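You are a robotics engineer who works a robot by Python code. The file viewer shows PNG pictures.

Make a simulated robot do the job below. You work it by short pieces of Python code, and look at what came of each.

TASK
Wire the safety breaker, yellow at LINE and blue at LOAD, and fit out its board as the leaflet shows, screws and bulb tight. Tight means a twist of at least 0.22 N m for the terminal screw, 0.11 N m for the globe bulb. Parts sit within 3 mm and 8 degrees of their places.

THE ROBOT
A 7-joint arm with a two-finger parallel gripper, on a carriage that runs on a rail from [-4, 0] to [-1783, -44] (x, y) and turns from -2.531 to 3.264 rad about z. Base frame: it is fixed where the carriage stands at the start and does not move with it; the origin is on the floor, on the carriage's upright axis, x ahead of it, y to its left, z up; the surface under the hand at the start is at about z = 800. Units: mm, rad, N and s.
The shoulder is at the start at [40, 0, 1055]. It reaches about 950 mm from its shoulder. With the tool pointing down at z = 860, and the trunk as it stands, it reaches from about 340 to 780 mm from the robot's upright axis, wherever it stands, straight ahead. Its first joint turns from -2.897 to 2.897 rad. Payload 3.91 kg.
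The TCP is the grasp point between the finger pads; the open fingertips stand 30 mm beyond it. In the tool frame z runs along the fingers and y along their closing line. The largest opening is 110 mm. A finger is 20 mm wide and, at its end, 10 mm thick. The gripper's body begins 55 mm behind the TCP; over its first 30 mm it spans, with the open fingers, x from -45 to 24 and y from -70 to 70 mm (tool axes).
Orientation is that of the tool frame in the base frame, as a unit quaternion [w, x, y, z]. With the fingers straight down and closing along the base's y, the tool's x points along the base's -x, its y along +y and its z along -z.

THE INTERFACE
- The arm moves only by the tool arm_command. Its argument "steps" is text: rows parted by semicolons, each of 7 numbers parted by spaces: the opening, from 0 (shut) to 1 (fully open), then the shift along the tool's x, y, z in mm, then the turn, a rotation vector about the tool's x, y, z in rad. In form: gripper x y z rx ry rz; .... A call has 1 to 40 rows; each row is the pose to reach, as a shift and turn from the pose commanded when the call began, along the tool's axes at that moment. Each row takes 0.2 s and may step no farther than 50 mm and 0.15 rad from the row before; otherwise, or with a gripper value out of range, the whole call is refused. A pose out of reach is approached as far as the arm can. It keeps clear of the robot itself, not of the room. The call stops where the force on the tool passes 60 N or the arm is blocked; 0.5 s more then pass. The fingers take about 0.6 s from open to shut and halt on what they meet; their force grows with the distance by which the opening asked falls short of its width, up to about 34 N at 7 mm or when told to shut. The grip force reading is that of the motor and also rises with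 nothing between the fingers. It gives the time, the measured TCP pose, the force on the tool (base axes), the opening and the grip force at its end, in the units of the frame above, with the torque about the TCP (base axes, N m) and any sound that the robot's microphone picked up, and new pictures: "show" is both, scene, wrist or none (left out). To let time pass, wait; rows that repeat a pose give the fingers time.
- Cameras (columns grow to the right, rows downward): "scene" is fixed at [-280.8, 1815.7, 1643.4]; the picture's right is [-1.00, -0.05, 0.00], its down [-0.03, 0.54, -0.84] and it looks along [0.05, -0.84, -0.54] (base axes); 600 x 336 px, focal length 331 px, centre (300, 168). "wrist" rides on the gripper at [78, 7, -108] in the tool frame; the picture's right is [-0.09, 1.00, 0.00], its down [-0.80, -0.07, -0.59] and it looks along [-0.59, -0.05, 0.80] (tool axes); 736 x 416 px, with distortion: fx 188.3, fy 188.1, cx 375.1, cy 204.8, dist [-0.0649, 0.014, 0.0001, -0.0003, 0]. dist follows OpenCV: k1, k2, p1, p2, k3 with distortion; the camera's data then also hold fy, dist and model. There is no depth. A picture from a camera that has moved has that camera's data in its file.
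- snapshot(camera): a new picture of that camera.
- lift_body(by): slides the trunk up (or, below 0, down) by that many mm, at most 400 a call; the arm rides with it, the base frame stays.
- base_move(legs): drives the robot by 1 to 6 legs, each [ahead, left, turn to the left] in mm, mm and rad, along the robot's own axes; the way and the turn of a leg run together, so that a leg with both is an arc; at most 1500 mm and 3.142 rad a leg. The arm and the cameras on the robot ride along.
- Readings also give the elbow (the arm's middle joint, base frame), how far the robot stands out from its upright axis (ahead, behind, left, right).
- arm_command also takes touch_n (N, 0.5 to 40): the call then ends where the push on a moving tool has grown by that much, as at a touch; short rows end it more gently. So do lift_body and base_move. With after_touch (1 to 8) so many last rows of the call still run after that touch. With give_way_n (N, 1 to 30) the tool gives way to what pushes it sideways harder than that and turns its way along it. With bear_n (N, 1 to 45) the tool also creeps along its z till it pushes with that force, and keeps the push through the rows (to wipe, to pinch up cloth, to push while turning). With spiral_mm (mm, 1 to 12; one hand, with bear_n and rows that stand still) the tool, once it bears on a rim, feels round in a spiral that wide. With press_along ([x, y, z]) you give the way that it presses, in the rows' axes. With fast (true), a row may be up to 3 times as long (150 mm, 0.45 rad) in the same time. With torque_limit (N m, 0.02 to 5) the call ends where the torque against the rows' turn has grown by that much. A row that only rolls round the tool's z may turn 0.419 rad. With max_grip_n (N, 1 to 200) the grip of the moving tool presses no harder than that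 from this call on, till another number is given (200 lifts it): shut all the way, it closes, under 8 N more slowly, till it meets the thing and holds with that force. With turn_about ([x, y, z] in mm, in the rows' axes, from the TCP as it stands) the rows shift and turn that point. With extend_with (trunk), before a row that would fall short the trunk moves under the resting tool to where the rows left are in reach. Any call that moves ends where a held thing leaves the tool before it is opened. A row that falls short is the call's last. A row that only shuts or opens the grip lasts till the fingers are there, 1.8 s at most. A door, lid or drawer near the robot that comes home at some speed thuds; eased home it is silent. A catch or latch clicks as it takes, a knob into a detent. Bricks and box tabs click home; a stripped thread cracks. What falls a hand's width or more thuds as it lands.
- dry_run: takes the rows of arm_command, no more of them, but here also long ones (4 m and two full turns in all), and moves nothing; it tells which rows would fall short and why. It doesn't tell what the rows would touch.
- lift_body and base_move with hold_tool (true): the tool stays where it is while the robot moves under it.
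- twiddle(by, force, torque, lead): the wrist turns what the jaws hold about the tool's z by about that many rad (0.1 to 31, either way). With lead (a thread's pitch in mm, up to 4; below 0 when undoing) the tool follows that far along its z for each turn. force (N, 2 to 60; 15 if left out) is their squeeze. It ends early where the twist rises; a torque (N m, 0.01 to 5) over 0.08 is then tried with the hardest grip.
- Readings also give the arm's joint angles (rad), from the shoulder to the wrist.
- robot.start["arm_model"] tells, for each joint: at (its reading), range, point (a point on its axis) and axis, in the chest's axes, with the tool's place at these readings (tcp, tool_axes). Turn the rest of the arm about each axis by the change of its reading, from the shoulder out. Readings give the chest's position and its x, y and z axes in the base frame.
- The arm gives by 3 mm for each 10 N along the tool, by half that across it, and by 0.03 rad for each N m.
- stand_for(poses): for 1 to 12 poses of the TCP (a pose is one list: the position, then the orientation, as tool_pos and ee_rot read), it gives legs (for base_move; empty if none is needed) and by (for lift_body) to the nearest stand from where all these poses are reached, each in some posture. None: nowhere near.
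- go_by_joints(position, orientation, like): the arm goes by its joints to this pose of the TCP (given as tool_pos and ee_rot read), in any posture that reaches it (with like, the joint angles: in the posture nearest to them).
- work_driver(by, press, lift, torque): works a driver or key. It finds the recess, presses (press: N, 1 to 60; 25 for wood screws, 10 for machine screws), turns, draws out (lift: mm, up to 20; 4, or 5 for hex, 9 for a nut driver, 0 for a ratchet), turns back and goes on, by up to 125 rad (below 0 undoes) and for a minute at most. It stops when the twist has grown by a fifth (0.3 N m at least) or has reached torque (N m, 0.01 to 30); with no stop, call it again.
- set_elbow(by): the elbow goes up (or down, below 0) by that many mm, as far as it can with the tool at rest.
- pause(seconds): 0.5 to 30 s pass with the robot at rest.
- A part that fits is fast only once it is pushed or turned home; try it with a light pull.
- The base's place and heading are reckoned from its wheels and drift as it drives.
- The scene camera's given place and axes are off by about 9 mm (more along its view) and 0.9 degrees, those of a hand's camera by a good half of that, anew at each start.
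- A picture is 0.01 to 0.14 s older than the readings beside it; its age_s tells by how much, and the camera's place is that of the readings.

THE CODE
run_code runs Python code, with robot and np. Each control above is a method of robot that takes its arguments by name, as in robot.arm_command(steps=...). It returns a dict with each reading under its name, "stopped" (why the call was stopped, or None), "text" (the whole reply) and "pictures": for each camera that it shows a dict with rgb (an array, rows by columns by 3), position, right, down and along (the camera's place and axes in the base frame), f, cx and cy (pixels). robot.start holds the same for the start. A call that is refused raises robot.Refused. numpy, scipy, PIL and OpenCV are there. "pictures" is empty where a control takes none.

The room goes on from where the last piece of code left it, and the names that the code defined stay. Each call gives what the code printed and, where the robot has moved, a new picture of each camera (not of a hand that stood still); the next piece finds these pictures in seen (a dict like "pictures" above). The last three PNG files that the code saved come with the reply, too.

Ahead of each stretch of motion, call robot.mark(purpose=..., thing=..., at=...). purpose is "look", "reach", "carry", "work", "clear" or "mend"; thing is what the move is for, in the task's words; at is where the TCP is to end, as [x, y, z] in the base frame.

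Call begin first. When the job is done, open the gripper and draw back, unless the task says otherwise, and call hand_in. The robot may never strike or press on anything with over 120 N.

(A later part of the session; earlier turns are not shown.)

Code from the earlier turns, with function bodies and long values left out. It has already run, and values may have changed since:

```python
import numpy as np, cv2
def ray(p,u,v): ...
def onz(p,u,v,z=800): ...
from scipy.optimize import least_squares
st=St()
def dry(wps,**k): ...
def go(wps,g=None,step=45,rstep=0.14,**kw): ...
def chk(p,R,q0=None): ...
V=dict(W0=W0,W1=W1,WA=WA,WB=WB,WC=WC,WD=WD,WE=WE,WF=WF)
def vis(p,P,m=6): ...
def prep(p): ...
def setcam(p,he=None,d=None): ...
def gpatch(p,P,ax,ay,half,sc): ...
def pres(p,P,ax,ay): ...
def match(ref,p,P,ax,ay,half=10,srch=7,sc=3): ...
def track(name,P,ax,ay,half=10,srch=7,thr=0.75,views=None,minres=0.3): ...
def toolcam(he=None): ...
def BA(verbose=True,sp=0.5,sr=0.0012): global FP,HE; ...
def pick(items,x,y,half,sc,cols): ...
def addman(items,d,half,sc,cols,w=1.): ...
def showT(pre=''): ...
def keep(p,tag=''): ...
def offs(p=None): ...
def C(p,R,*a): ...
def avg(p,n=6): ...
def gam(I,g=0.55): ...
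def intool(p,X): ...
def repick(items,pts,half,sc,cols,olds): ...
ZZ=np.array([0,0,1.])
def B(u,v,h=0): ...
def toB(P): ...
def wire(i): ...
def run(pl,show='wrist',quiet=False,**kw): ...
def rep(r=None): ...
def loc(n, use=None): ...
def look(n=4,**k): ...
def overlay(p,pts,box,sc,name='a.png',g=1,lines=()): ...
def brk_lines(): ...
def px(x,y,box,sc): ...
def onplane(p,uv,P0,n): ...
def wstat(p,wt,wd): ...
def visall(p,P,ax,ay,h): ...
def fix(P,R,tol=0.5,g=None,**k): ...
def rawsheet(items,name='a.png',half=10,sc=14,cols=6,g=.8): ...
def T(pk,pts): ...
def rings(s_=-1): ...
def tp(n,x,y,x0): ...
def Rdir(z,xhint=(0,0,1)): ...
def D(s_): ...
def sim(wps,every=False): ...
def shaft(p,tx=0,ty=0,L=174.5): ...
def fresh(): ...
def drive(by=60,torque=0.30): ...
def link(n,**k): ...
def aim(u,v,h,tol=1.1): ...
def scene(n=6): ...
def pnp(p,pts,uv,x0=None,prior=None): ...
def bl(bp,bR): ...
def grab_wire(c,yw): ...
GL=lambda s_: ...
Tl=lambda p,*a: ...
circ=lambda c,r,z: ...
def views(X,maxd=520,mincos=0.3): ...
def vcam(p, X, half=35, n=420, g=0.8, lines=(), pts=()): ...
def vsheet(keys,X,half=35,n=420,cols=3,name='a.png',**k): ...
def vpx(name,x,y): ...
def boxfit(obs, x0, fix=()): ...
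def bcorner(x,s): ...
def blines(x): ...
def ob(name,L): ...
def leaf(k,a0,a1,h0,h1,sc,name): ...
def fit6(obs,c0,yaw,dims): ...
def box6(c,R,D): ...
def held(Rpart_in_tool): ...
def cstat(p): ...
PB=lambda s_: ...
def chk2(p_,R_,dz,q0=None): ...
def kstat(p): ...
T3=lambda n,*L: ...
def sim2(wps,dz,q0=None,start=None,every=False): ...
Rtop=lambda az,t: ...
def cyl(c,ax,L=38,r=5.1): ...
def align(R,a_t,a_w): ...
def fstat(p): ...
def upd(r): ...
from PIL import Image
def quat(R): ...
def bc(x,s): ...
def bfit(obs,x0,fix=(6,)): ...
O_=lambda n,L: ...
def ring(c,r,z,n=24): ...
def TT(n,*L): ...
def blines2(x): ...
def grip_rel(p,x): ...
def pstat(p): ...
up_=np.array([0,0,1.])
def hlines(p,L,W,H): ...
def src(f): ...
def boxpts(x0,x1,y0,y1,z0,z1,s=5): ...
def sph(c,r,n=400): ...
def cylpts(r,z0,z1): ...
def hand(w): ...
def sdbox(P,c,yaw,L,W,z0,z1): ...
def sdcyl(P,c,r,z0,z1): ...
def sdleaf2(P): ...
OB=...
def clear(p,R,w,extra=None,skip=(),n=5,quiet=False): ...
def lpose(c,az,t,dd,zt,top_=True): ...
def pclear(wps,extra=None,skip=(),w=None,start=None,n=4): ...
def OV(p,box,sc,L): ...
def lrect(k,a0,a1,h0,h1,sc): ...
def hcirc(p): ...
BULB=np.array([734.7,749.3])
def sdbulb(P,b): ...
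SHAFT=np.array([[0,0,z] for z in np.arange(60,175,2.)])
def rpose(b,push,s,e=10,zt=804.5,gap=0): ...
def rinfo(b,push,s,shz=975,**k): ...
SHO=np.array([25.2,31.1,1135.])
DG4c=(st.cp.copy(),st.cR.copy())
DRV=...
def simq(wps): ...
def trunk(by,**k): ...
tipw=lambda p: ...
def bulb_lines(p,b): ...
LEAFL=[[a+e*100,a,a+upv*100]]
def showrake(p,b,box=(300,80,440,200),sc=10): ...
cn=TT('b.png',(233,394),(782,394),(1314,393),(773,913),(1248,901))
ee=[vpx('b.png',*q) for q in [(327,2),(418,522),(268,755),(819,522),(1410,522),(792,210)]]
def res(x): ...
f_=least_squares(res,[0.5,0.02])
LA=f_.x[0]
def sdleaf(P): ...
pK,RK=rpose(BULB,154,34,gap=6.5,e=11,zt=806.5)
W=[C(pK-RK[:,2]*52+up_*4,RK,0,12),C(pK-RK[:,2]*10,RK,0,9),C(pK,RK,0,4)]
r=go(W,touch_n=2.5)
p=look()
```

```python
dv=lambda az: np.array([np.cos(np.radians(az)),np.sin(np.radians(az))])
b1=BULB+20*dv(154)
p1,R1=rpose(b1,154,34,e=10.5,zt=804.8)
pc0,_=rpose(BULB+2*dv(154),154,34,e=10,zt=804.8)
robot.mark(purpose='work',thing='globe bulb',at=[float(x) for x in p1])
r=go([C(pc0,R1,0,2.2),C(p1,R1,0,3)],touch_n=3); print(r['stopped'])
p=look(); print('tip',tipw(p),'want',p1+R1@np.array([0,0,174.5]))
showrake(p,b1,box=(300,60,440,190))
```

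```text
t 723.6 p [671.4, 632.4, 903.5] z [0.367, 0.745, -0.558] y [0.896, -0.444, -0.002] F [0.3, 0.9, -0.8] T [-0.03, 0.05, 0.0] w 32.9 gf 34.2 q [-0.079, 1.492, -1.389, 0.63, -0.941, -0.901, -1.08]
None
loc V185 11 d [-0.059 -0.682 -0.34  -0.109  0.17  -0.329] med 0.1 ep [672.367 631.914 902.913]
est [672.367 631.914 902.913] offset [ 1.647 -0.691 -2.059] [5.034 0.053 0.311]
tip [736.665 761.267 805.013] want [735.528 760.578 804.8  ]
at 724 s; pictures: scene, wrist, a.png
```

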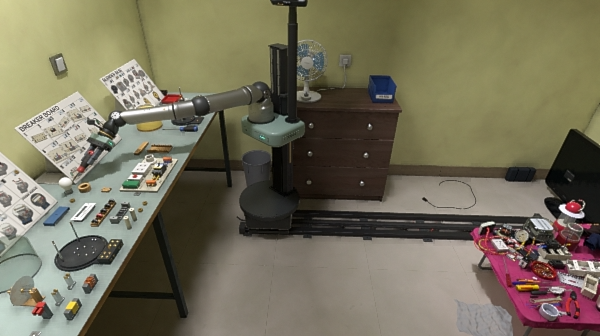

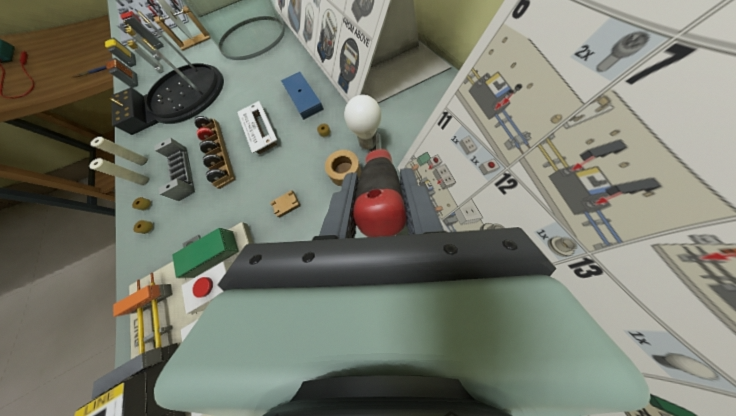

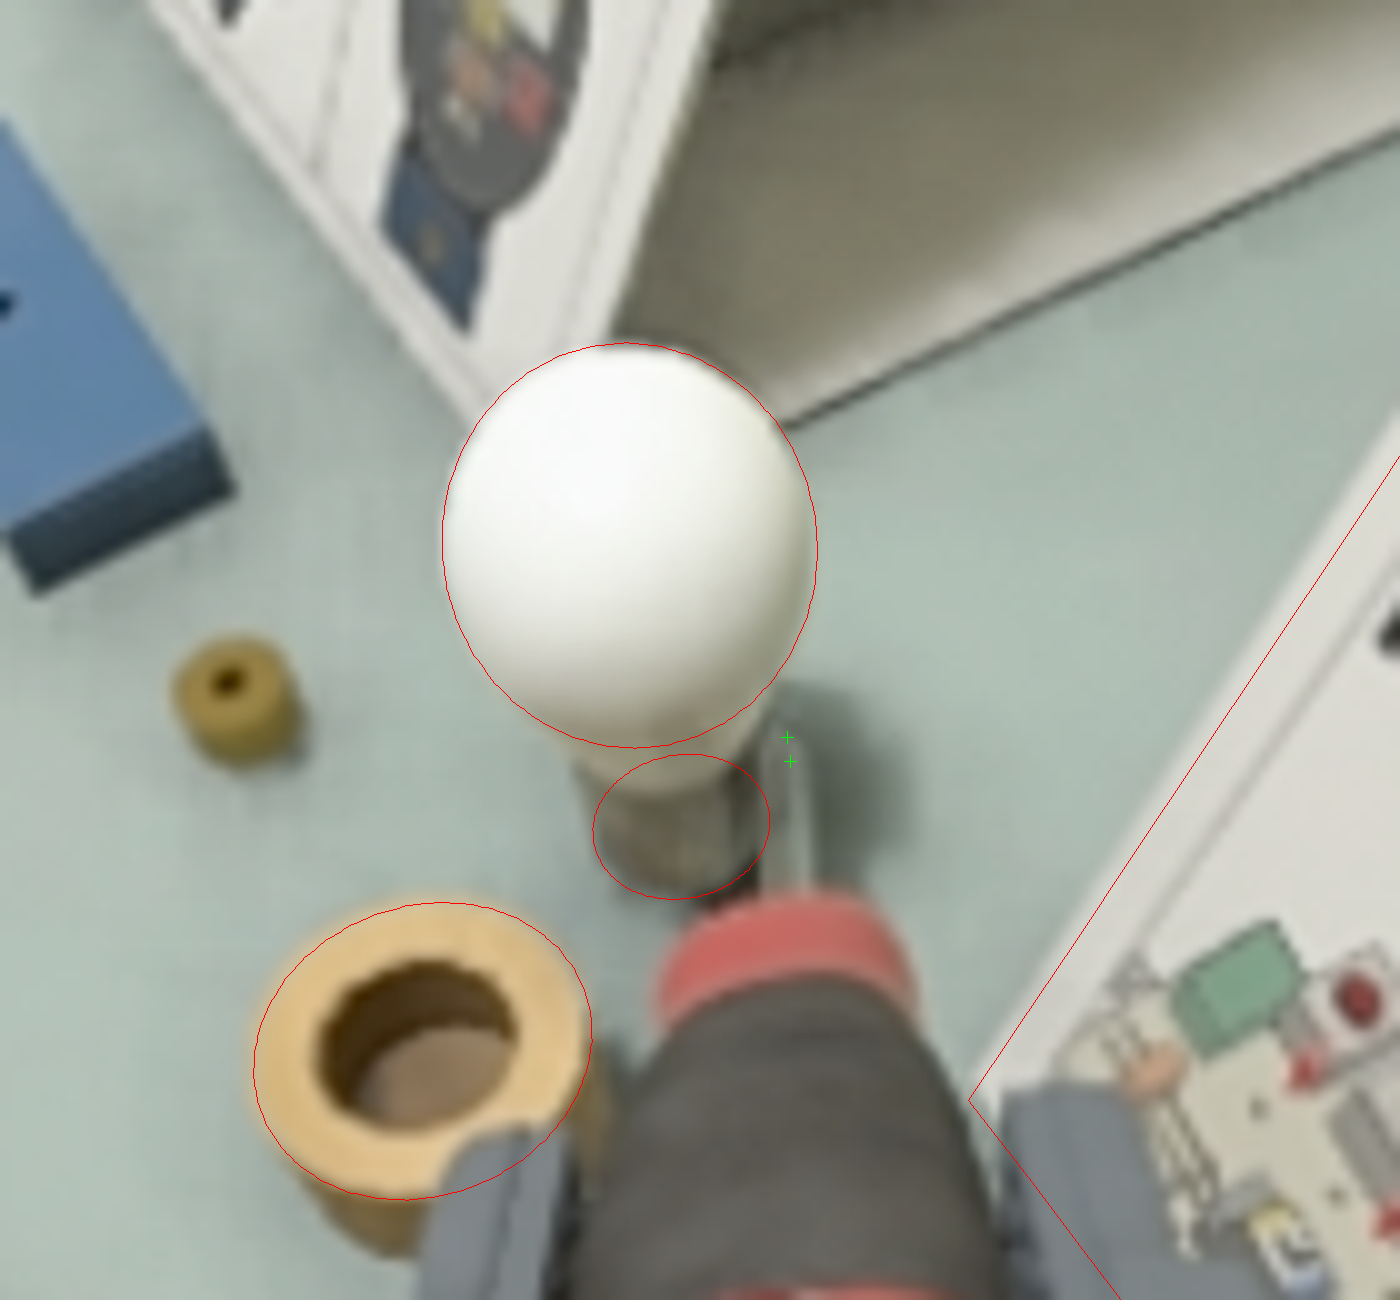

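```python
def arc(b,segs,**k):
    out=[]; 
    for i,(push,s,L) in enumerate(segs):
        nxt=segs[i+1][0] if i+1<len(segs) else push
        b=b+L*dv(push); out.append((b.copy(),(push+nxt)/2,s))
    return out
AR=arc(b1,[(154,34.5,22),(155,35,14),(158,35,12),(162,35,12),(166,34.5,12),(171,33,12),(177,30,12),(184,27,12),(190,25,12),(195,24,10)])
for b,pu,s in AR: rinfo(b,pu,s,shz=SHO[2],e=10.5,zt=805)
```

```text
[697. 768.] rad 1037 push 154.5 s 34.5 wrist [ 581.  488. 1020.] 719.9 shaft-ring 11.9 bulb-ring 12.1 nut 51.9 [(48.5, 'held', 'ring'), (58.5, 'held', 'table')]
[684. 774.] rad 1033 push 156.5 s 35 wrist [ 579.  492. 1023.] 720.7 shaft-ring 6.2 bulb-ring 10.6 nut 38.1 [(46.9, 'held', 'ring'), (59.4, 'held', 'table')]
[673. 778.] rad 1029 push 160.0 s 35 wrist [ 585.  490. 1023.] 724.6 shaft-ring 4.2 bulb-ring 12.0 nut 26.5 [(46.0, 'held', 'ring'), (59.4, 'held', 'table')]
[662. 782.] rad 1024 push 164.0 s 35 wrist [ 594.  489. 1023.] 730.4 shaft-ring 4.5 bulb-ring 15.6 nut 16.2 [(45.3, 'held', 'ring'), (59.4, 'held', 'table')]
[650. 785.] rad 1019 push 168.5 s 34.5 wrist [ 605.  485. 1020.] 737.0 shaft-ring 6.6 bulb-ring 20.8 nut 9.8 [(44.3, 'held', 'ring'), (58.5, 'held', 'table')]
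[638. 787.] rad 1013 push 174.0 s 33 wrist [ 622.  479. 1012.] 746.0 shaft-ring 9.3 bulb-ring 27.1 nut 11.2 [(42.0, 'held', 'ring'), (55.8, 'held', 'table')]
[626. 787.] rad 1006 push 180.5 s 30 wrist [645. 469. 995.] 758.9 shaft-ring 11.6 bulb-ring 33.9 nut 19.9 [(37.6, 'held', 'ring'), (50.1, 'held', 'table')]
[614. 786.] rad 998 push 187.0 s 27 wrist [670. 463. 977.] 776.4 shaft-ring 14.0 bulb-ring 40.9 nut 31.7 [(33.2, 'held', 'ring'), (44.1, 'body', 'leaf')]
[602. 784.] rad 989 push 192.5 s 25 wrist [690. 462. 965.] 793.2 shaft-ring 17.8 bulb-ring 48.2 nut 44.4 [(30.6, 'held', 'ring'), (32.9, 'body', 'leaf')]
[593. 782.] rad 981 push 195.0 s 24 wrist [695. 461. 959.] 797.1 shaft-ring 23.1 bulb-ring 54.4 nut 54.8 [(31.5, 'held', 'ring'), (31.6, 'body', 'leaf')]
at 724 s; pictures: none, as the robot has not moved
```

```python
def plan_rake(b,push,s,goal=984,L=8,wmax=735.5,rmin=4.0,e=10.5,zt=805,pmax=None):
    out=[]
    for i in range(30):
        best=None
        for pu in np.arange(push-1,push+3.01,0.5):
            if pmax and pu>pmax(b): continue
            for ss in np.arange(max(20,s-2),min(36,s+2)+.01,0.5):
                bn=b+L*dv((push+pu)/2); p_,R=rpose(bn,pu,ss,e=e,zt=zt); w=np.linalg.norm(p_-205*R[:,2]-SHO)
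                if w>wmax: continue
                if OB['ring'](SHAFT@R.T+p_).min()-2.8<rmin: continue
                sc=pu-0.02*abs(ss-s)+0.05*(-ss if b[0]<660 else ss)
                if best is None or sc>best[0]: best=(sc,pu,ss,bn)
        if best is None: print('stuck',b); break
        _,push,s,b=best; out.append((b.copy(),push,s))
        if np.hypot(*b)<goal: break
    return out
AR=plan_rake(b1,154,34,pmax=lambda b: 154.5 if b[0]>694 else (158 if b[0]>682 else 200))
for b,pu,s in AR: rinfo(b,pu,s,shz=SHO[2],e=10.5,zt=805)
```

```text
[710. 762.] rad 1041 push 154.5 s 36.0 wrist [ 596.  487. 1028.] 731.2 shaft-ring 22.9 bulb-ring 17.1 nut 65.4 [(53.9, 'held', 'ring'), (59.2, 'held', 'bulb')]
[702. 765.] rad 1038 push 154.5 s 36.0 wrist [ 589.  491. 1028.] 727.7 shaft-ring 16.8 bulb-ring 13.7 nut 57.7 [(51.5, 'held', 'ring'), (60.1, 'held', 'bulb')]
[695. 768.] rad 1036 push 154.5 s 36.0 wrist [ 582.  494. 1028.] 724.3 shaft-ring 11.6 bulb-ring 11.5 nut 50.0 [(49.6, 'held', 'ring'), (61.2, 'held', 'table')]
[688. 772.] rad 1034 push 154.5 s 36.0 wrist [ 574.  497. 1028.] 721.0 shaft-ring 7.6 bulb-ring 10.5 nut 42.4 [(48.3, 'held', 'ring'), (61.2, 'held', 'table')]
[681. 775.] rad 1031 push 157.5 s 36.0 wrist [ 582.  495. 1028.] 725.0 shaft-ring 5.8 bulb-ring 10.7 nut 34.2 [(47.6, 'held', 'ring'), (61.2, 'held', 'table')]
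[673. 778.] rad 1029 push 160.5 s 36.0 wrist [ 589.  493. 1028.] 729.5 shaft-ring 4.9 bulb-ring 11.9 nut 26.4 [(47.0, 'held', 'ring'), (61.2, 'held', 'table')]
[665. 780.] rad 1026 push 163.5 s 36.0 wrist [ 596.  492. 1028.] 734.2 shaft-ring 4.9 bulb-ring 14.0 nut 19.3 [(46.5, 'held', 'ring'), (61.2, 'held', 'table')]
[658. 783.] rad 1022 push 166.5 s 34.5 wrist [ 603.  485. 1020.] 734.6 shaft-ring 4.7 bulb-ring 16.8 nut 13.4 [(44.6, 'held', 'ring'), (58.5, 'held', 'table')]
[650. 784.] rad 1019 push 169.5 s 32.5 wrist [ 609.  477. 1009.] 734.6 shaft-ring 4.9 bulb-ring 20.3 nut 10.0 [(42.3, 'held', 'ring'), (54.8, 'held', 'table')]
[642. 785.] rad 1014 push 172.0 s 30.5 wrist [614. 470. 998.] 734.0 shaft-ring 5.8 bulb-ring 24.4 nut 10.4 [(40.2, 'held', 'ring'), (51.1, 'held', 'table')]
[634. 786.] rad 1010 push 174.5 s 28.5 wrist [619. 463. 986.] 734.5 shaft-ring 7.4 bulb-ring 28.9 nut 14.2 [(38.4, 'held', 'ring'), (47.3, 'held', 'table')]
[626. 787.] rad 1006 push 176.5 s 26.5 wrist [622. 458. 974.] 733.9 shaft-ring 10.0 bulb-ring 33.8 nut 20.1 [(37.2, 'held', 'ring'), (43.4, 'held', 'table')]
[618. 787.] rad 1001 push 178.5 s 24.5 wrist [625. 452. 962.] 734.1 shaft-ring 13.6 bulb-ring 39.1 nut 27.1 [(36.4, 'held', 'ring'), (39.5, 'held', 'table')]
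[610. 787.] rad 996 push 180.5 s 22.5 wrist [629. 448. 950.] 735.2 shaft-ring 18.0 bulb-ring 44.6 nut 34.7 [(35.6, 'held', 'table'), (36.0, 'held', 'ring')]
[602. 787.] rad 991 push 182.0 s 20.5 wrist [630. 443. 938.] 734.5 shaft-ring 23.4 bulb-ring 50.4 nut 42.6 [(31.6, 'held', 'table'), (36.8, 'held', 'ring')]
[594. 787.] rad 986 push 183.5 s 20.0 wrist [631. 442. 935.] 735.3 shaft-ring 29.6 bulb-ring 56.3 nut 50.6 [(30.6, 'held', 'table'), (39.0, 'held', 'ring')]
[586. 786.] rad 981 push 184.5 s 20.0 wrist [629. 443. 935.] 733.8 shaft-ring 36.4 bulb-ring 62.5 nut 58.6 [(30.6, 'held', 'table'), (40.3, 'held', 'fstand')]
at 724 s; pictures: none, as the robot has not moved
```

```python
def rake(AR_,step=4):
    W=[C(*rpose(b,pu,s,e=10.5,zt=805),0,step) for b,pu,s in AR_]
    robot.mark(purpose='work',thing='globe bulb',at=[float(x) for x in W[-1][0]])
    r=go(W,touch_n=3); print(r['stopped'])
    p=look(); pp,RR=rpose(*AR_[-1],e=10.5,zt=805); print('tip',tipw(p),'want',pp+RR[:,2]*174.5)
    S=SHAFT@p['eR'].T+p['ep']; print('shaft-ring',OB['ring'](S).min()-2.8)
    showrake(p,AR_[-1][0],box=(300,60,440,190)); return p
A1=[(b,pu,min(s,35+0.5*i)) for i,(b,pu,s) in enumerate(AR[:5])]
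p=rake(A1)
```

```text
t 726.3 p [646.1, 648.4, 906.1] z [0.307, 0.75, -0.586] y [0.924, -0.382, -0.005] F [-0.5, 0.3, 0.1] T [-0.08, 0.01, -0.02] w 32.9 gf 33.4 q [-0.113, 1.477, -1.388, 0.646, -0.969, -0.962, -1.089]
None
loc V186 14 d [ 0.144 -0.17   0.105 -0.281 -0.166  0.243] med 0.13 ep [646.205 648.12  906.756]
est [646.205 648.12  906.756] offset [ 0.581 -0.454 -1.247] [ 1.071 -4.165 -1.052]
tip [699.854 778.549 803.991] want [699.164 778.783 805.   ]
shaft-ring 5.7296083747194055
at 726 s; pictures: scene, wrist, a.png
```

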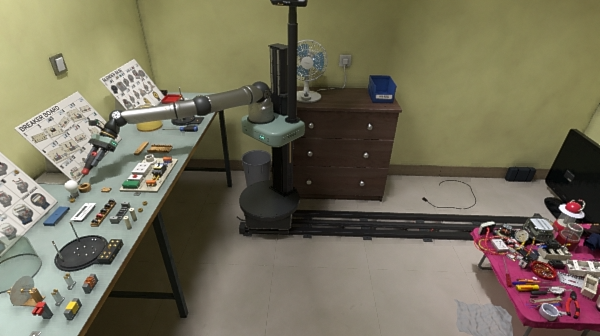

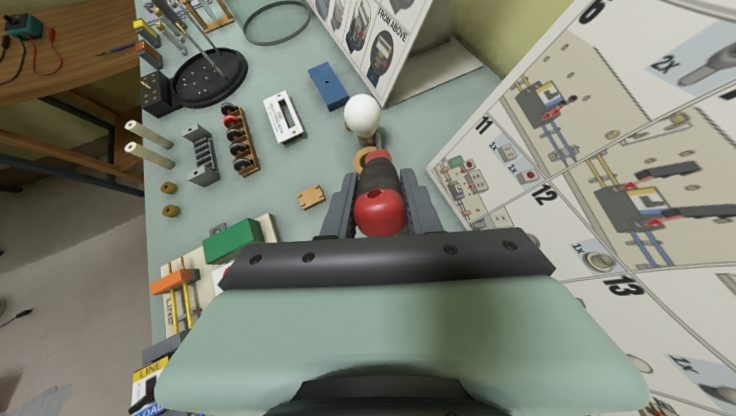

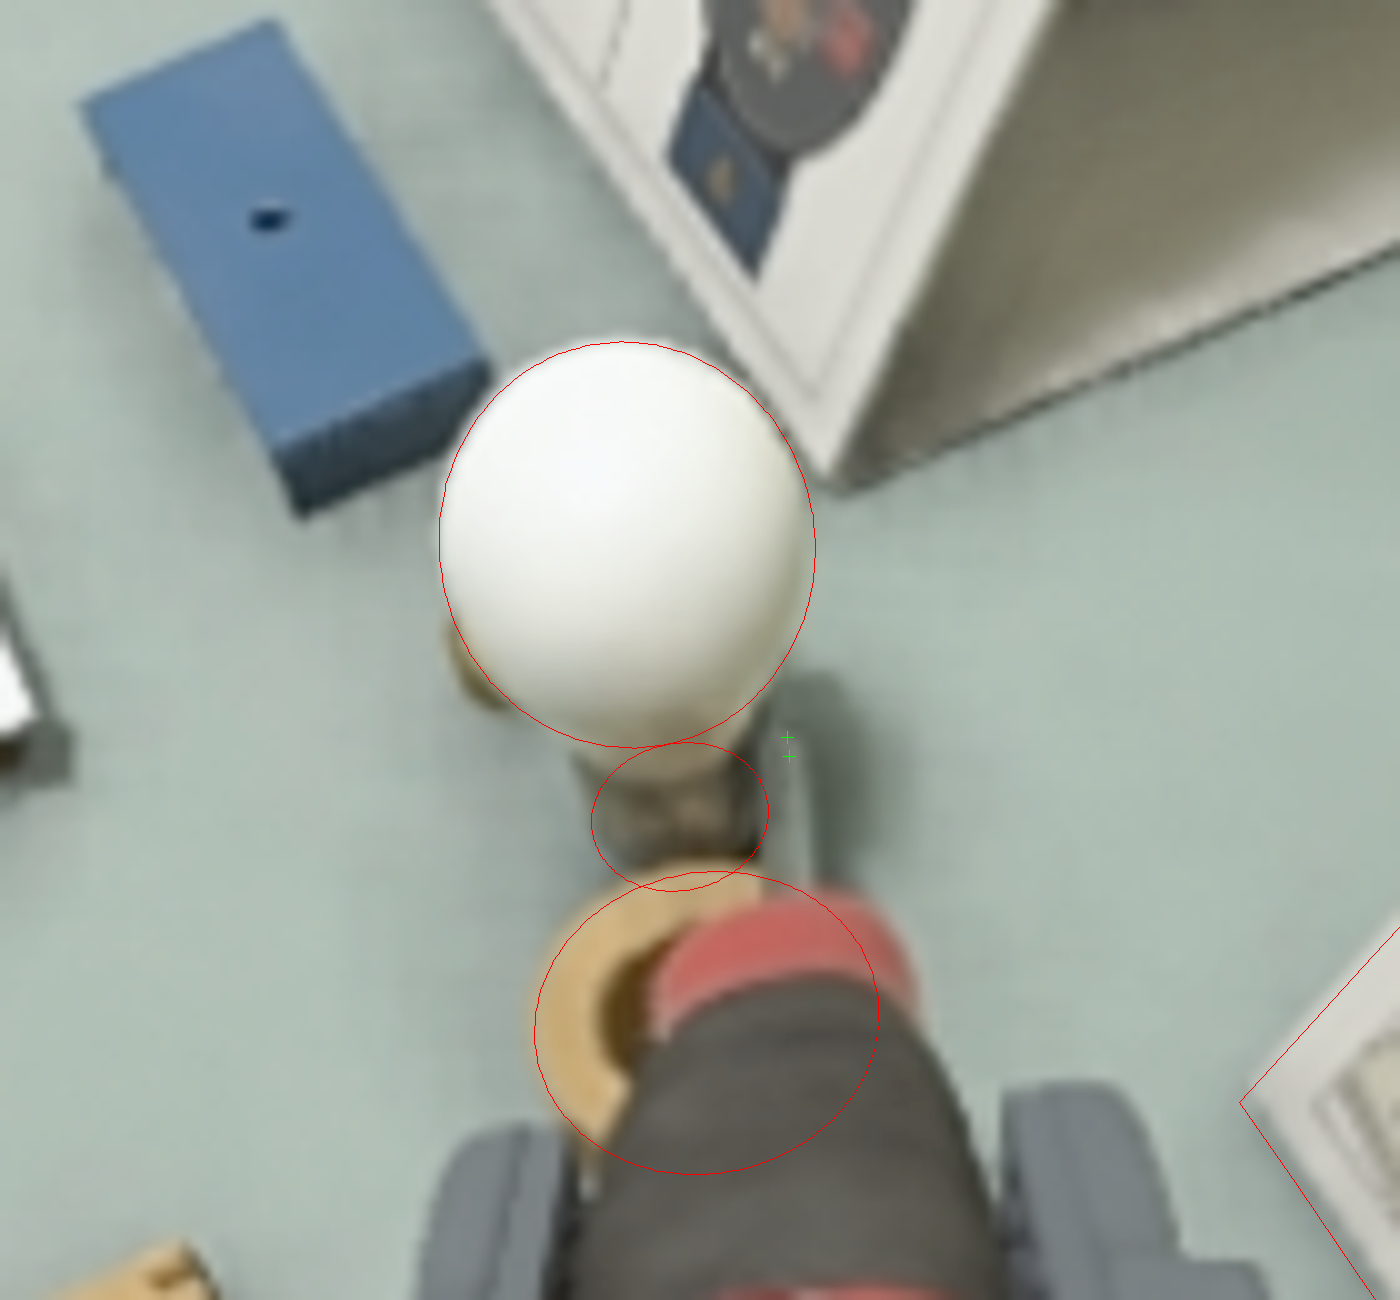

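```python
p=rake(AR[5:11])
```

```text
t 728.7 p [635.6, 643.6, 888.6] z [0.086, 0.875, -0.476] y [0.995, -0.096, 0.004] F [-0.1, 0.0, -0.7] T [-0.05, 0.03, -0.02] w 32.9 gf 33.8 q [0.009, 1.513, -1.262, 0.536, -0.799, -1.11, -1.44]
None
loc V187 9 d [-0.22  -0.232 -0.315  0.112  0.233 -0.268] med 0.11 ep [635.572 643.029 888.205]
est [635.572 643.029 888.205] offset [ 1.122 -0.765 -1.188] [-0.132 -0.197  0.56 ]
tip [651.219 795.429 804.657] want [650.812 795.366 805.   ]
shaft-ring 7.70044553388987
at 729 s; pictures: scene, wrist, a.png
```

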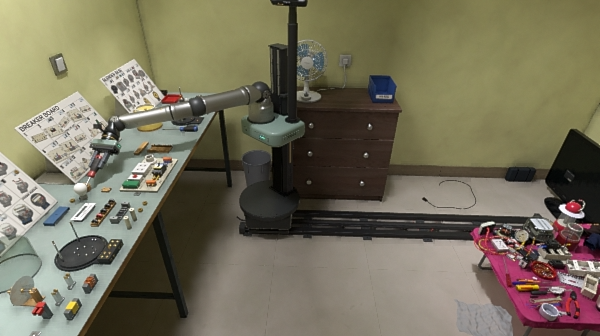

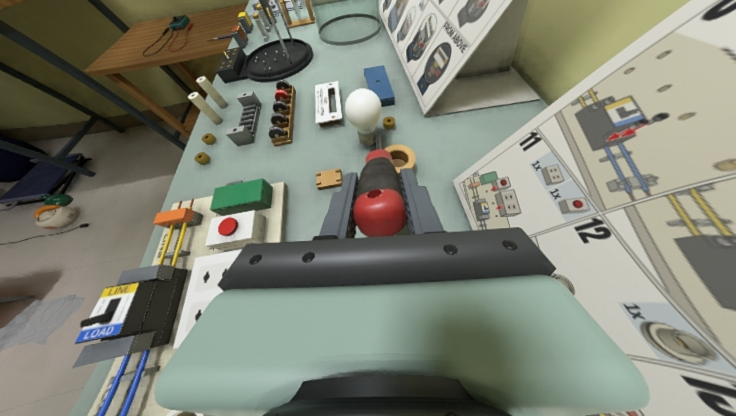

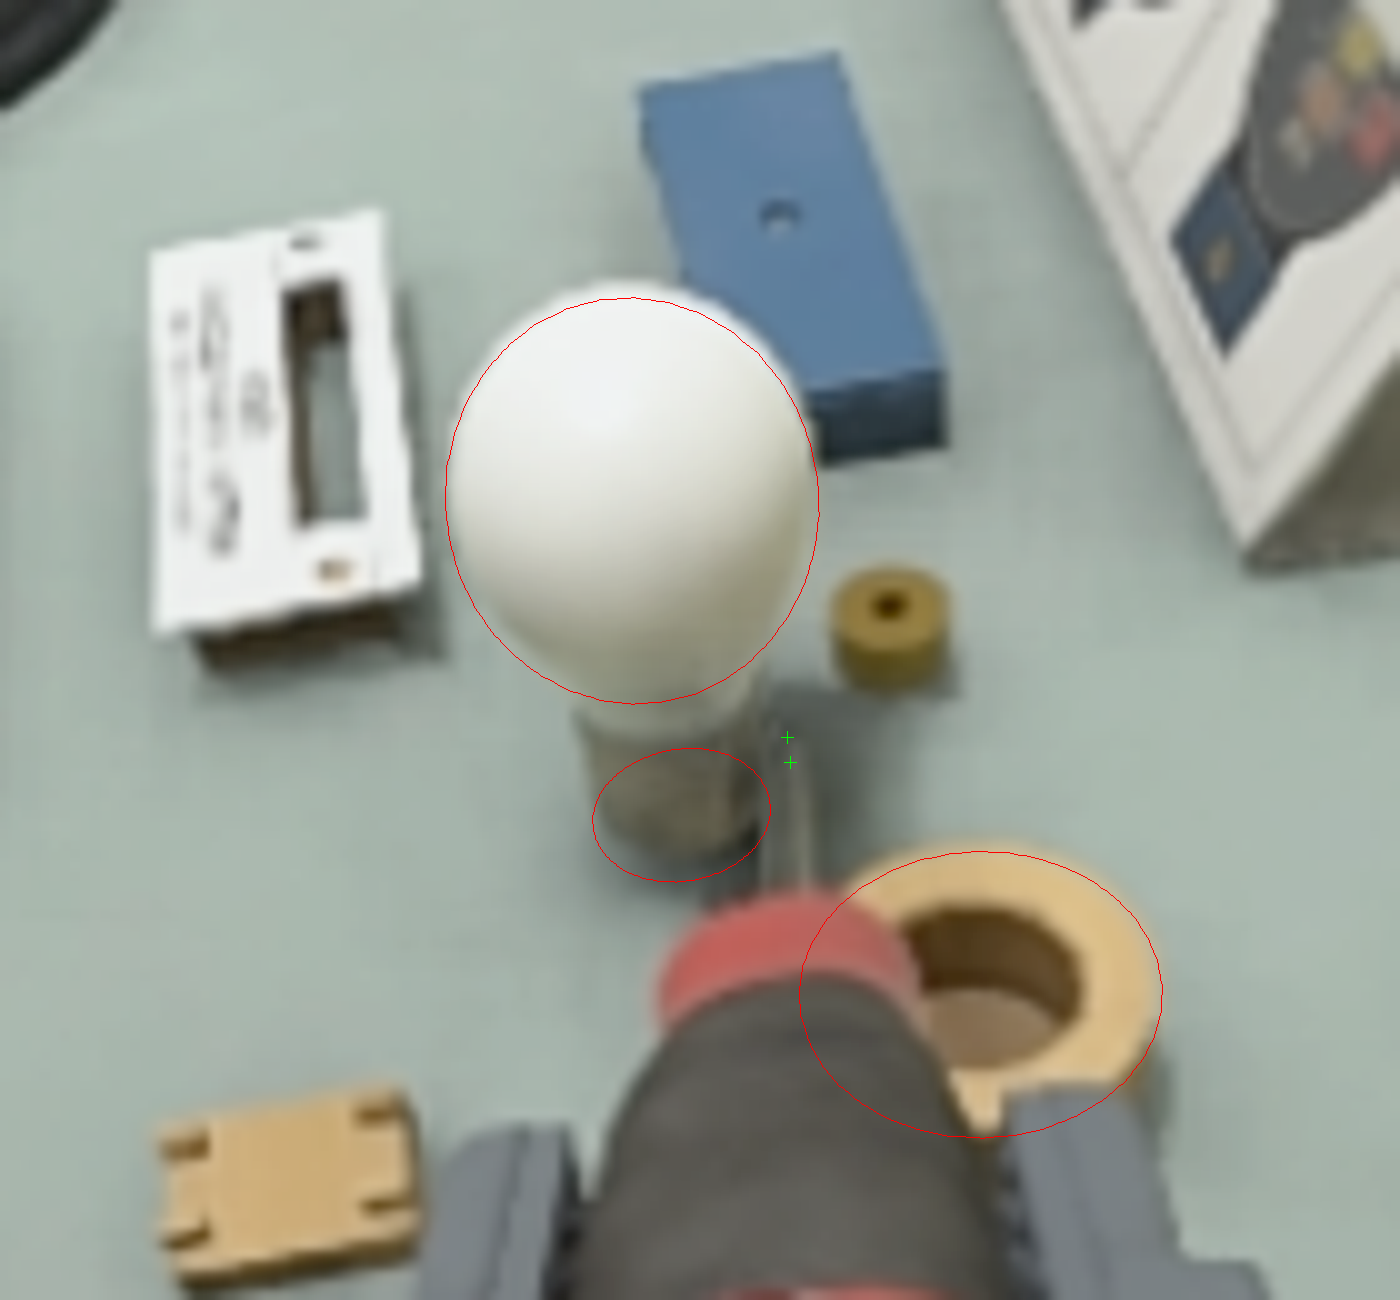

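```python
def bpose(b,az,t,dz=18):
    R=Rtop(az,t); p_=np.r_[b,853.4]-dz*R[:,2]; w=p_-205*R[:,2]
    return p_,R,np.hypot(w[0]-25.2,w[1]-31.1),w[2]
for b in [(602,789),(594,789),(586,788),(578,787)]:
    for azd in [45,53,62]:
        for t in range(62,84):
            p_,R,hd,wz=bpose(b,np.radians(azd),np.radians(t))
            if hd<737: break
        print(b,azd,t,round(hd),round(wz),clear(p_,R,62,skip=['bulb'],quiet=True)[:3])
```

```text
(602, 789) 45 78 737 900 [(-0.1, 'block', 'green'), (1.9, 'block', 'light'), (6.7, 'wrist', 'light')]
(602, 789) 53 76 736 907 [(6.1, 'block', 'light'), (6.3, 'block', 'green'), (12.8, 'wrist', 'light')]
(602, 789) 62 80 737 892 [(5.7, 'wrist', 'socket'), (9.7, 'wrist', 'light'), (10.8, 'block', 'fstand')]
(594, 789) 45 74 736 915 [(4.5, 'block', 'green'), (9.8, 'block', 'light'), (17.6, 'wrist', 'light')]
(594, 789) 53 71 737 926 [(11.9, 'block', 'green'), (16.2, 'block', 'light'), (23.1, 'block', 'board')]
(594, 789) 62 74 737 915 [(12.5, 'block', 'light'), (15.0, 'block', 'green'), (19.9, 'block', 'fstand')]
(586, 788) 45 69 737 933 [(10.6, 'block', 'green'), (18.4, 'block', 'light'), (25.6, 'fing', 'dial')]
(586, 788) 53 67 737 941 [(13.4, 'block', 'green'), (22.7, 'block', 'light'), (26.9, 'fing', 'dial')]
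(586, 788) 62 69 737 933 [(17.2, 'block', 'green'), (18.2, 'block', 'light'), (26.0, 'block', 'board')]
(578, 787) 45 66 736 944 [(12.6, 'block', 'green'), (22.0, 'block', 'light'), (24.6, 'fing', 'wheels')]
(578, 787) 53 64 736 951 [(14.6, 'block', 'green'), (23.4, 'fing', 'wheels'), (26.3, 'block', 'light')]
(578, 787) 62 65 737 948 [(17.0, 'block', 'green'), (23.8, 'block', 'light'), (24.2, 'fing', 'wheels')]
at 729 s; pictures: none, as the robot has not moved
```

```python
A3=[(b+np.array([0,2.0]),pu,s) for b,pu,s in AR[11:17]]
for b,pu,s in A3[::2]+A3[-1:]: rinfo(b,pu,s,shz=SHO[2],e=10.5,zt=805)
p=rake(A3,step=4.5)
```

```text
[626. 789.] rad 1007 push 176.5 s 26.5 wrist [622. 460. 974.] 735.0 shaft-ring 10.8 bulb-ring 35.5 nut 19.1 [(35.9, 'held', 'ring'), (43.4, 'held', 'table')]
[610. 789.] rad 998 push 180.5 s 22.5 wrist [629. 450. 950.] 736.3 shaft-ring 18.4 bulb-ring 46.0 nut 34.1 [(34.7, 'held', 'ring'), (35.6, 'held', 'table')]
[594. 789.] rad 988 push 183.5 s 20.0 wrist [631. 444. 935.] 736.4 shaft-ring 29.6 bulb-ring 57.6 nut 50.1 [(30.6, 'held', 'table'), (37.7, 'held', 'ring')]
[586. 788.] rad 982 push 184.5 s 20.0 wrist [629. 445. 935.] 734.9 shaft-ring 36.4 bulb-ring 63.6 nut 58.2 [(30.6, 'held', 'table'), (38.6, 'held', 'fstand')]
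t 731.2 p [614.3, 635.4, 865.1] z [-0.076, 0.937, -0.34] y [0.997, 0.08, -0.003] F [1.2, -0.2, -1.0] T [-0.03, -0.02, -0.01] w 32.9 gf 33.7 q [0.066, 1.566, -1.157, 0.499, -0.679, -1.246, -1.655]
None
loc V188 8 d [ 0.36   0.54  -0.584 -0.113 -0.23  -0.123] med 0.21 ep [614.897 636.421 864.798]
est [614.897 636.421 864.798] offset [ 0.159 -0.591 -1.303] [-1.223 -2.79   0.934]
tip [602.351 799.789 804.762] want [601.069 800.066 805.   ]
shaft-ring 35.58962405716024
at 731 s; pictures: scene, wrist, a.png
```

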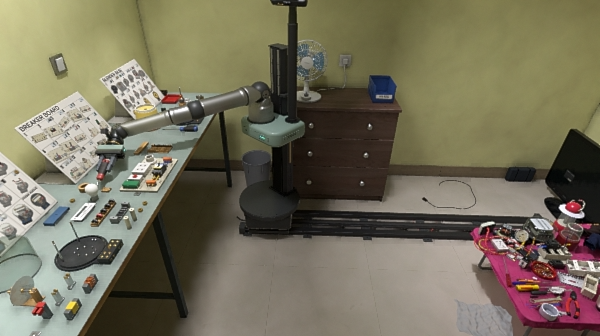

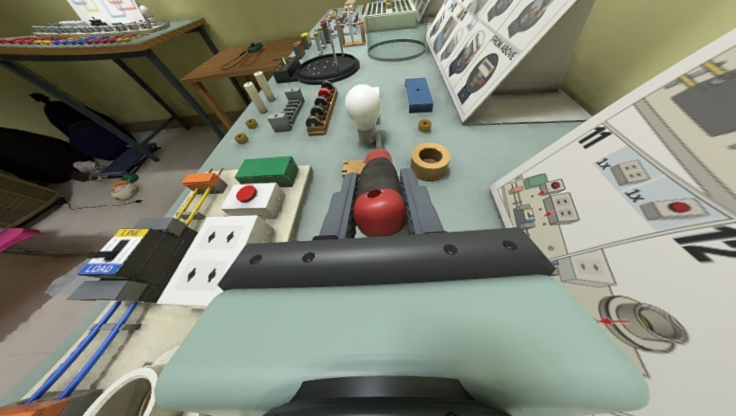

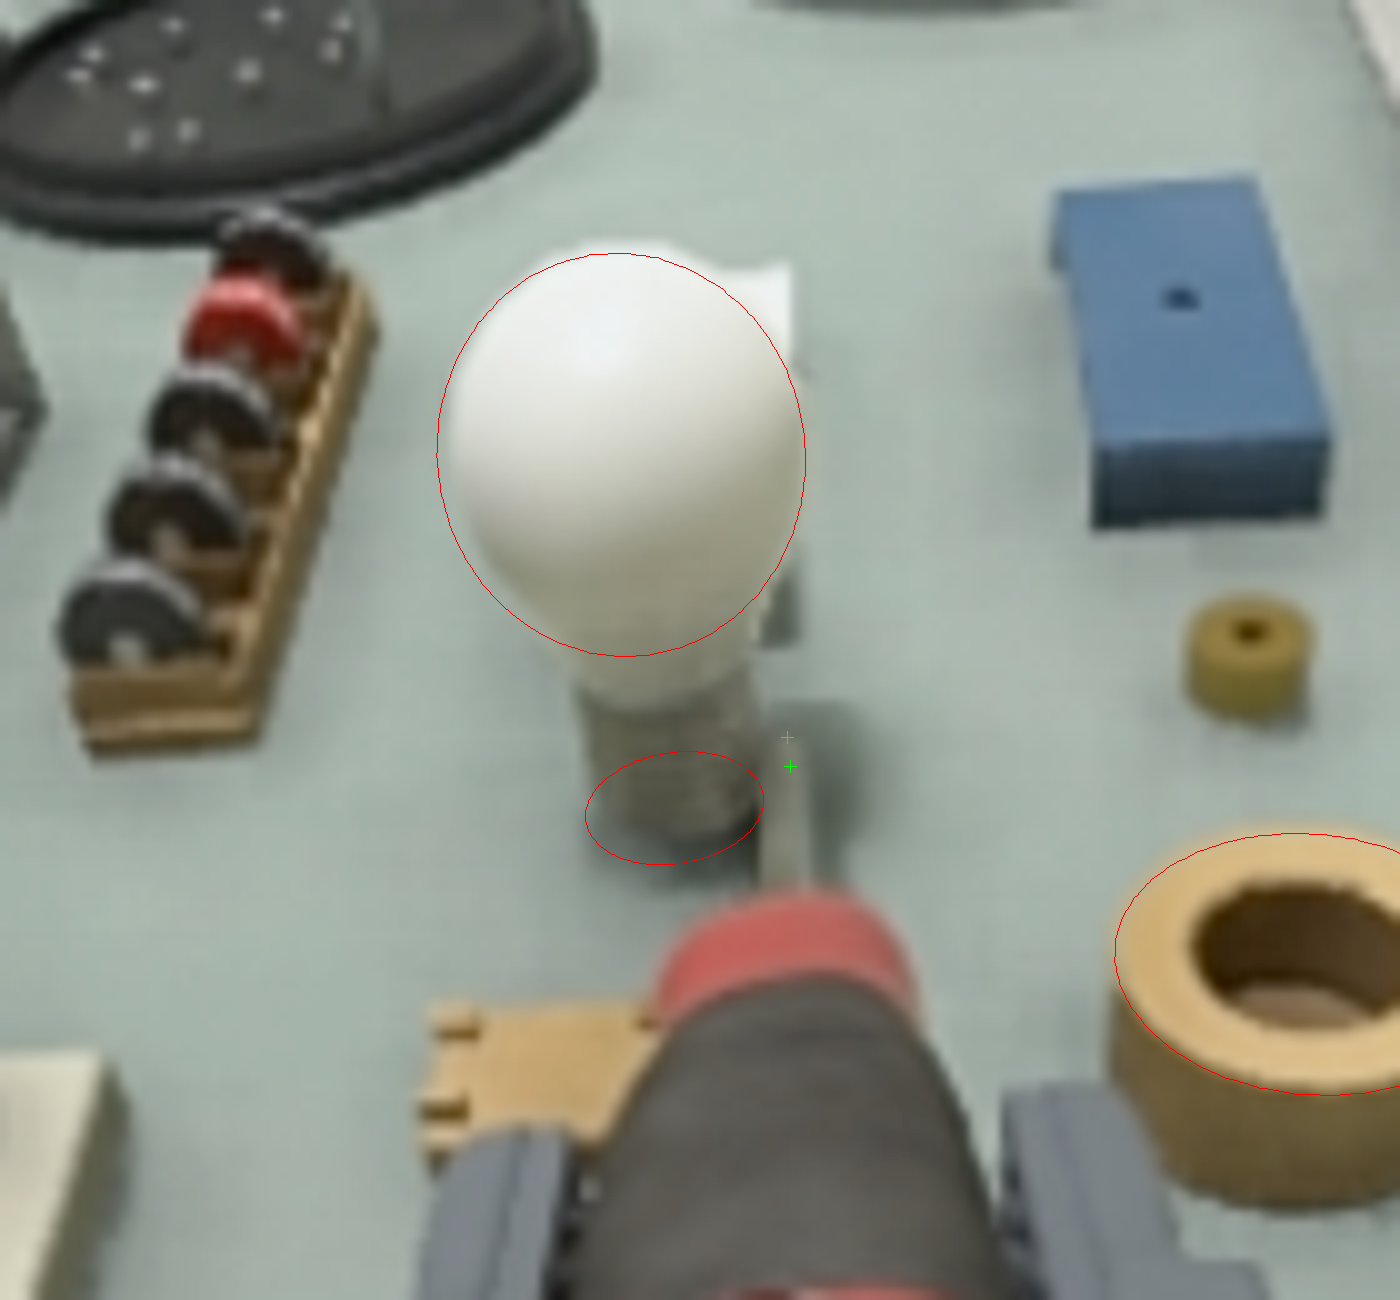

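```python
BULB=np.array([587.,790.5])
zc=st.cR[:,2]
W=[(st.cp+np.array([5,-2,1]),st.cR,0,5),(st.cp-zc*55+np.array([12,0,6]),st.cR,0,20)]
pclear(W,extra=DRV,w=33,skip=[('held','table')])
robot.mark(purpose='clear',thing='globe bulb',at=[float(x) for x in W[-1][0]+up_*134])
r=go(W); p=look()
overlay(p,[],(300,60,440,190),10,'a.png',g=0.8,lines=bulb_lines(p,BULB))
pB1=p
trunk(134)
p=fresh(); pB2=p
WR=[(np.array([560,470,1025.]),Rtop(1.1,1.33),0),(np.array([480,350,995.]),Rtop(0.6,1.45),0),(np.array([415,250,925.]),Rtop(0.2,1.47),0),(DG4c[0]+np.array([1.5,0,42]),DG4c[1],0,30),(DG4c[0]+up_*12,DG4c[1],0,15)]
sim(WR); pclear(WR,extra=DRV,w=33); dry(WR+[(DG4c[0],DG4c[1],0)])
```

```text
[620. 634. 864.] wrist 738.5 [(2.7, 'held', 'bulb'), (15.0, 'held', 'fstand'), (30.2, 'held', 'dial'), (30.6, 'held', 'ring')]
[631. 584. 888.] wrist 734.4 [(7.2, 'held', 'bulb'), (18.5, 'held', 'fstand'), (25.6, 'held', 'ring'), (41.4, 'held', 'dial')]
t 732.9 p [629.7, 584.7, 889.1] z [-0.076, 0.937, -0.34] y [0.997, 0.08, -0.003] F [-0.4, 0.2, -0.6] T [-0.03, -0.01, -0.04] w 32.9 gf 34.3 q [0.04, 1.491, -1.162, 0.717, -0.693, -1.407, -1.723]
loc V189 14 d [ 0.466 -0.512 -1.056 -0.263  0.538 -1.05 ] med 0.19 ep [630.63  584.618 888.645]
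est [630.63  584.618 888.645] offset [ 0.506 -0.308 -0.331] [-0.247 -3.354  0.965]
trunk None [ 630.   585.8 1022.2] shoulder 1139.0 [299.3, 297.7, 1146.6] [0.033, 1.518, -1.227, 0.716, -0.628, -1.419, -1.707]
loc V190 10 d [ 0.814 -0.685  0.939 -0.268 -1.176 -0.602] med 1.08 ep [ 630.206  585.339 1023.527]
est [ 630.206  585.339 1023.527] offset [ 0.929 -1.028 -2.114] [-1.004 -3.084  0.716]
[ 560.  470. 1025.] [-0.439  1.338 -1.19   1.798 -0.349 -1.404 -1.961] 0.0
[480. 350. 995.] [-0.686  1.332 -1.051  2.299  0.202 -1.284 -2.104] 0.0
[415. 250. 925.] [-0.792  1.436 -0.773  2.442  0.779 -1.116 -2.185] 0.0
[378.691 221.242 854.725] [-0.816  1.6   -0.565  2.354  1.117 -1.134 -2.233] 0.0
[377.191 221.242 824.725] [-0.806  1.661 -0.526  2.282  1.169 -1.14  -2.253] 0.0
worst 0.0 rows 19
[ 560.  470. 1025.] wrist 702.0 [(101.6, 'held', 'bulb'), (134.5, 'body', 'leaf'), (142.2, 'held', 'ring'), (151.8, 'held', 'fstand')]
[480. 350. 995.] wrist 506.1 [(135.1, 'block', 'wrack'), (150.6, 'held', 'wrack'), (155.8, 'body', 'wrack'), (157.3, 'block', 'table')]
[415. 250. 925.] wrist 365.2 [(86.1, 'block', 'table'), (94.2, 'held', 'srack'), (95.6, 'held', 'wrack'), (97.8, 'fing', 'wrack')]
[379. 221. 855.] wrist 353.5 [(30.8, 'block', 'table'), (36.4, 'held', 'table'), (40.8, 'body', 'table'), (43.4, 'fing', 'table')]
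[377. 221. 825.] wrist 376.6 [(6.4, 'held', 'table'), (13.4, 'fing', 'table'), (24.2, 'body', 'table'), (28.5, 'block', 'table')]
every row is in reach
at 735 s; pictures: scene, wrist, a.png
```

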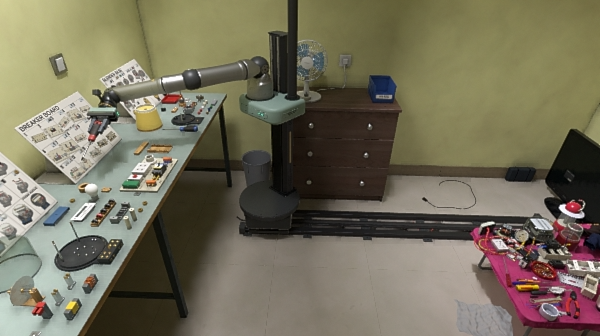

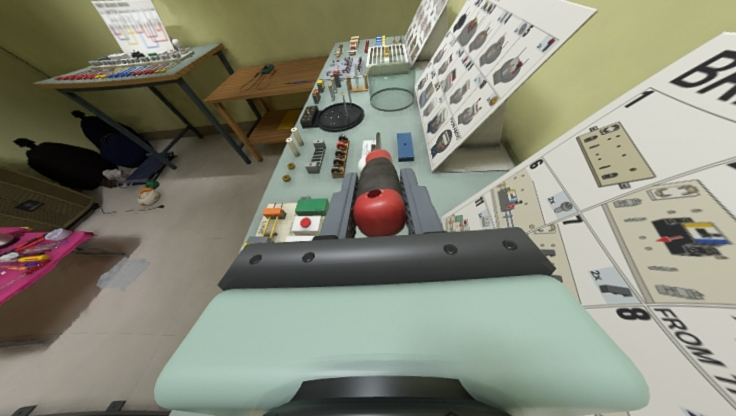

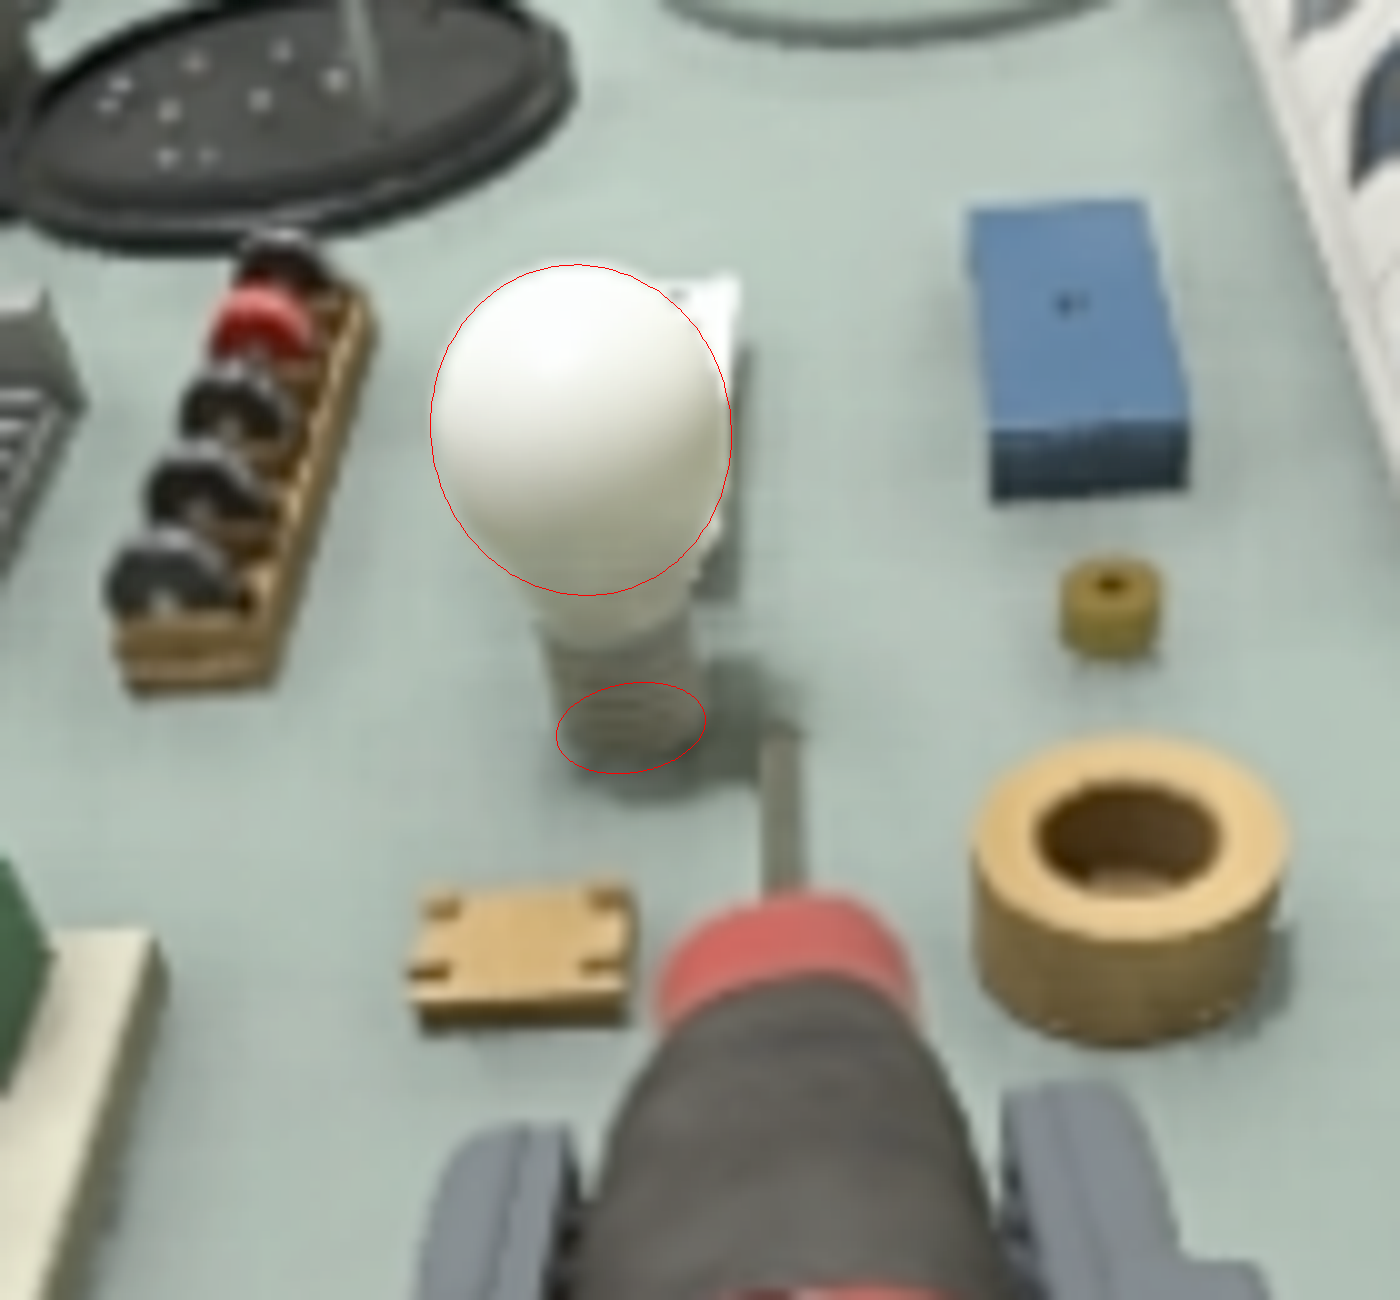

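```python
for u,v in [(120,256),(200,259),(600,274),(680,276)]: print(np.round(onz(V['V181'],u,v,799.7),1))
Image.fromarray(V['V181']['rgb']).resize((1472,832),Image.LANCZOS).save('w.png')
```

```text
[331.4 416.1 799.7]
[334.5 343.  799.7]
[340.   99.  799.7]
[341.8  64.  799.7]
at 735 s; pictures: w.png
```

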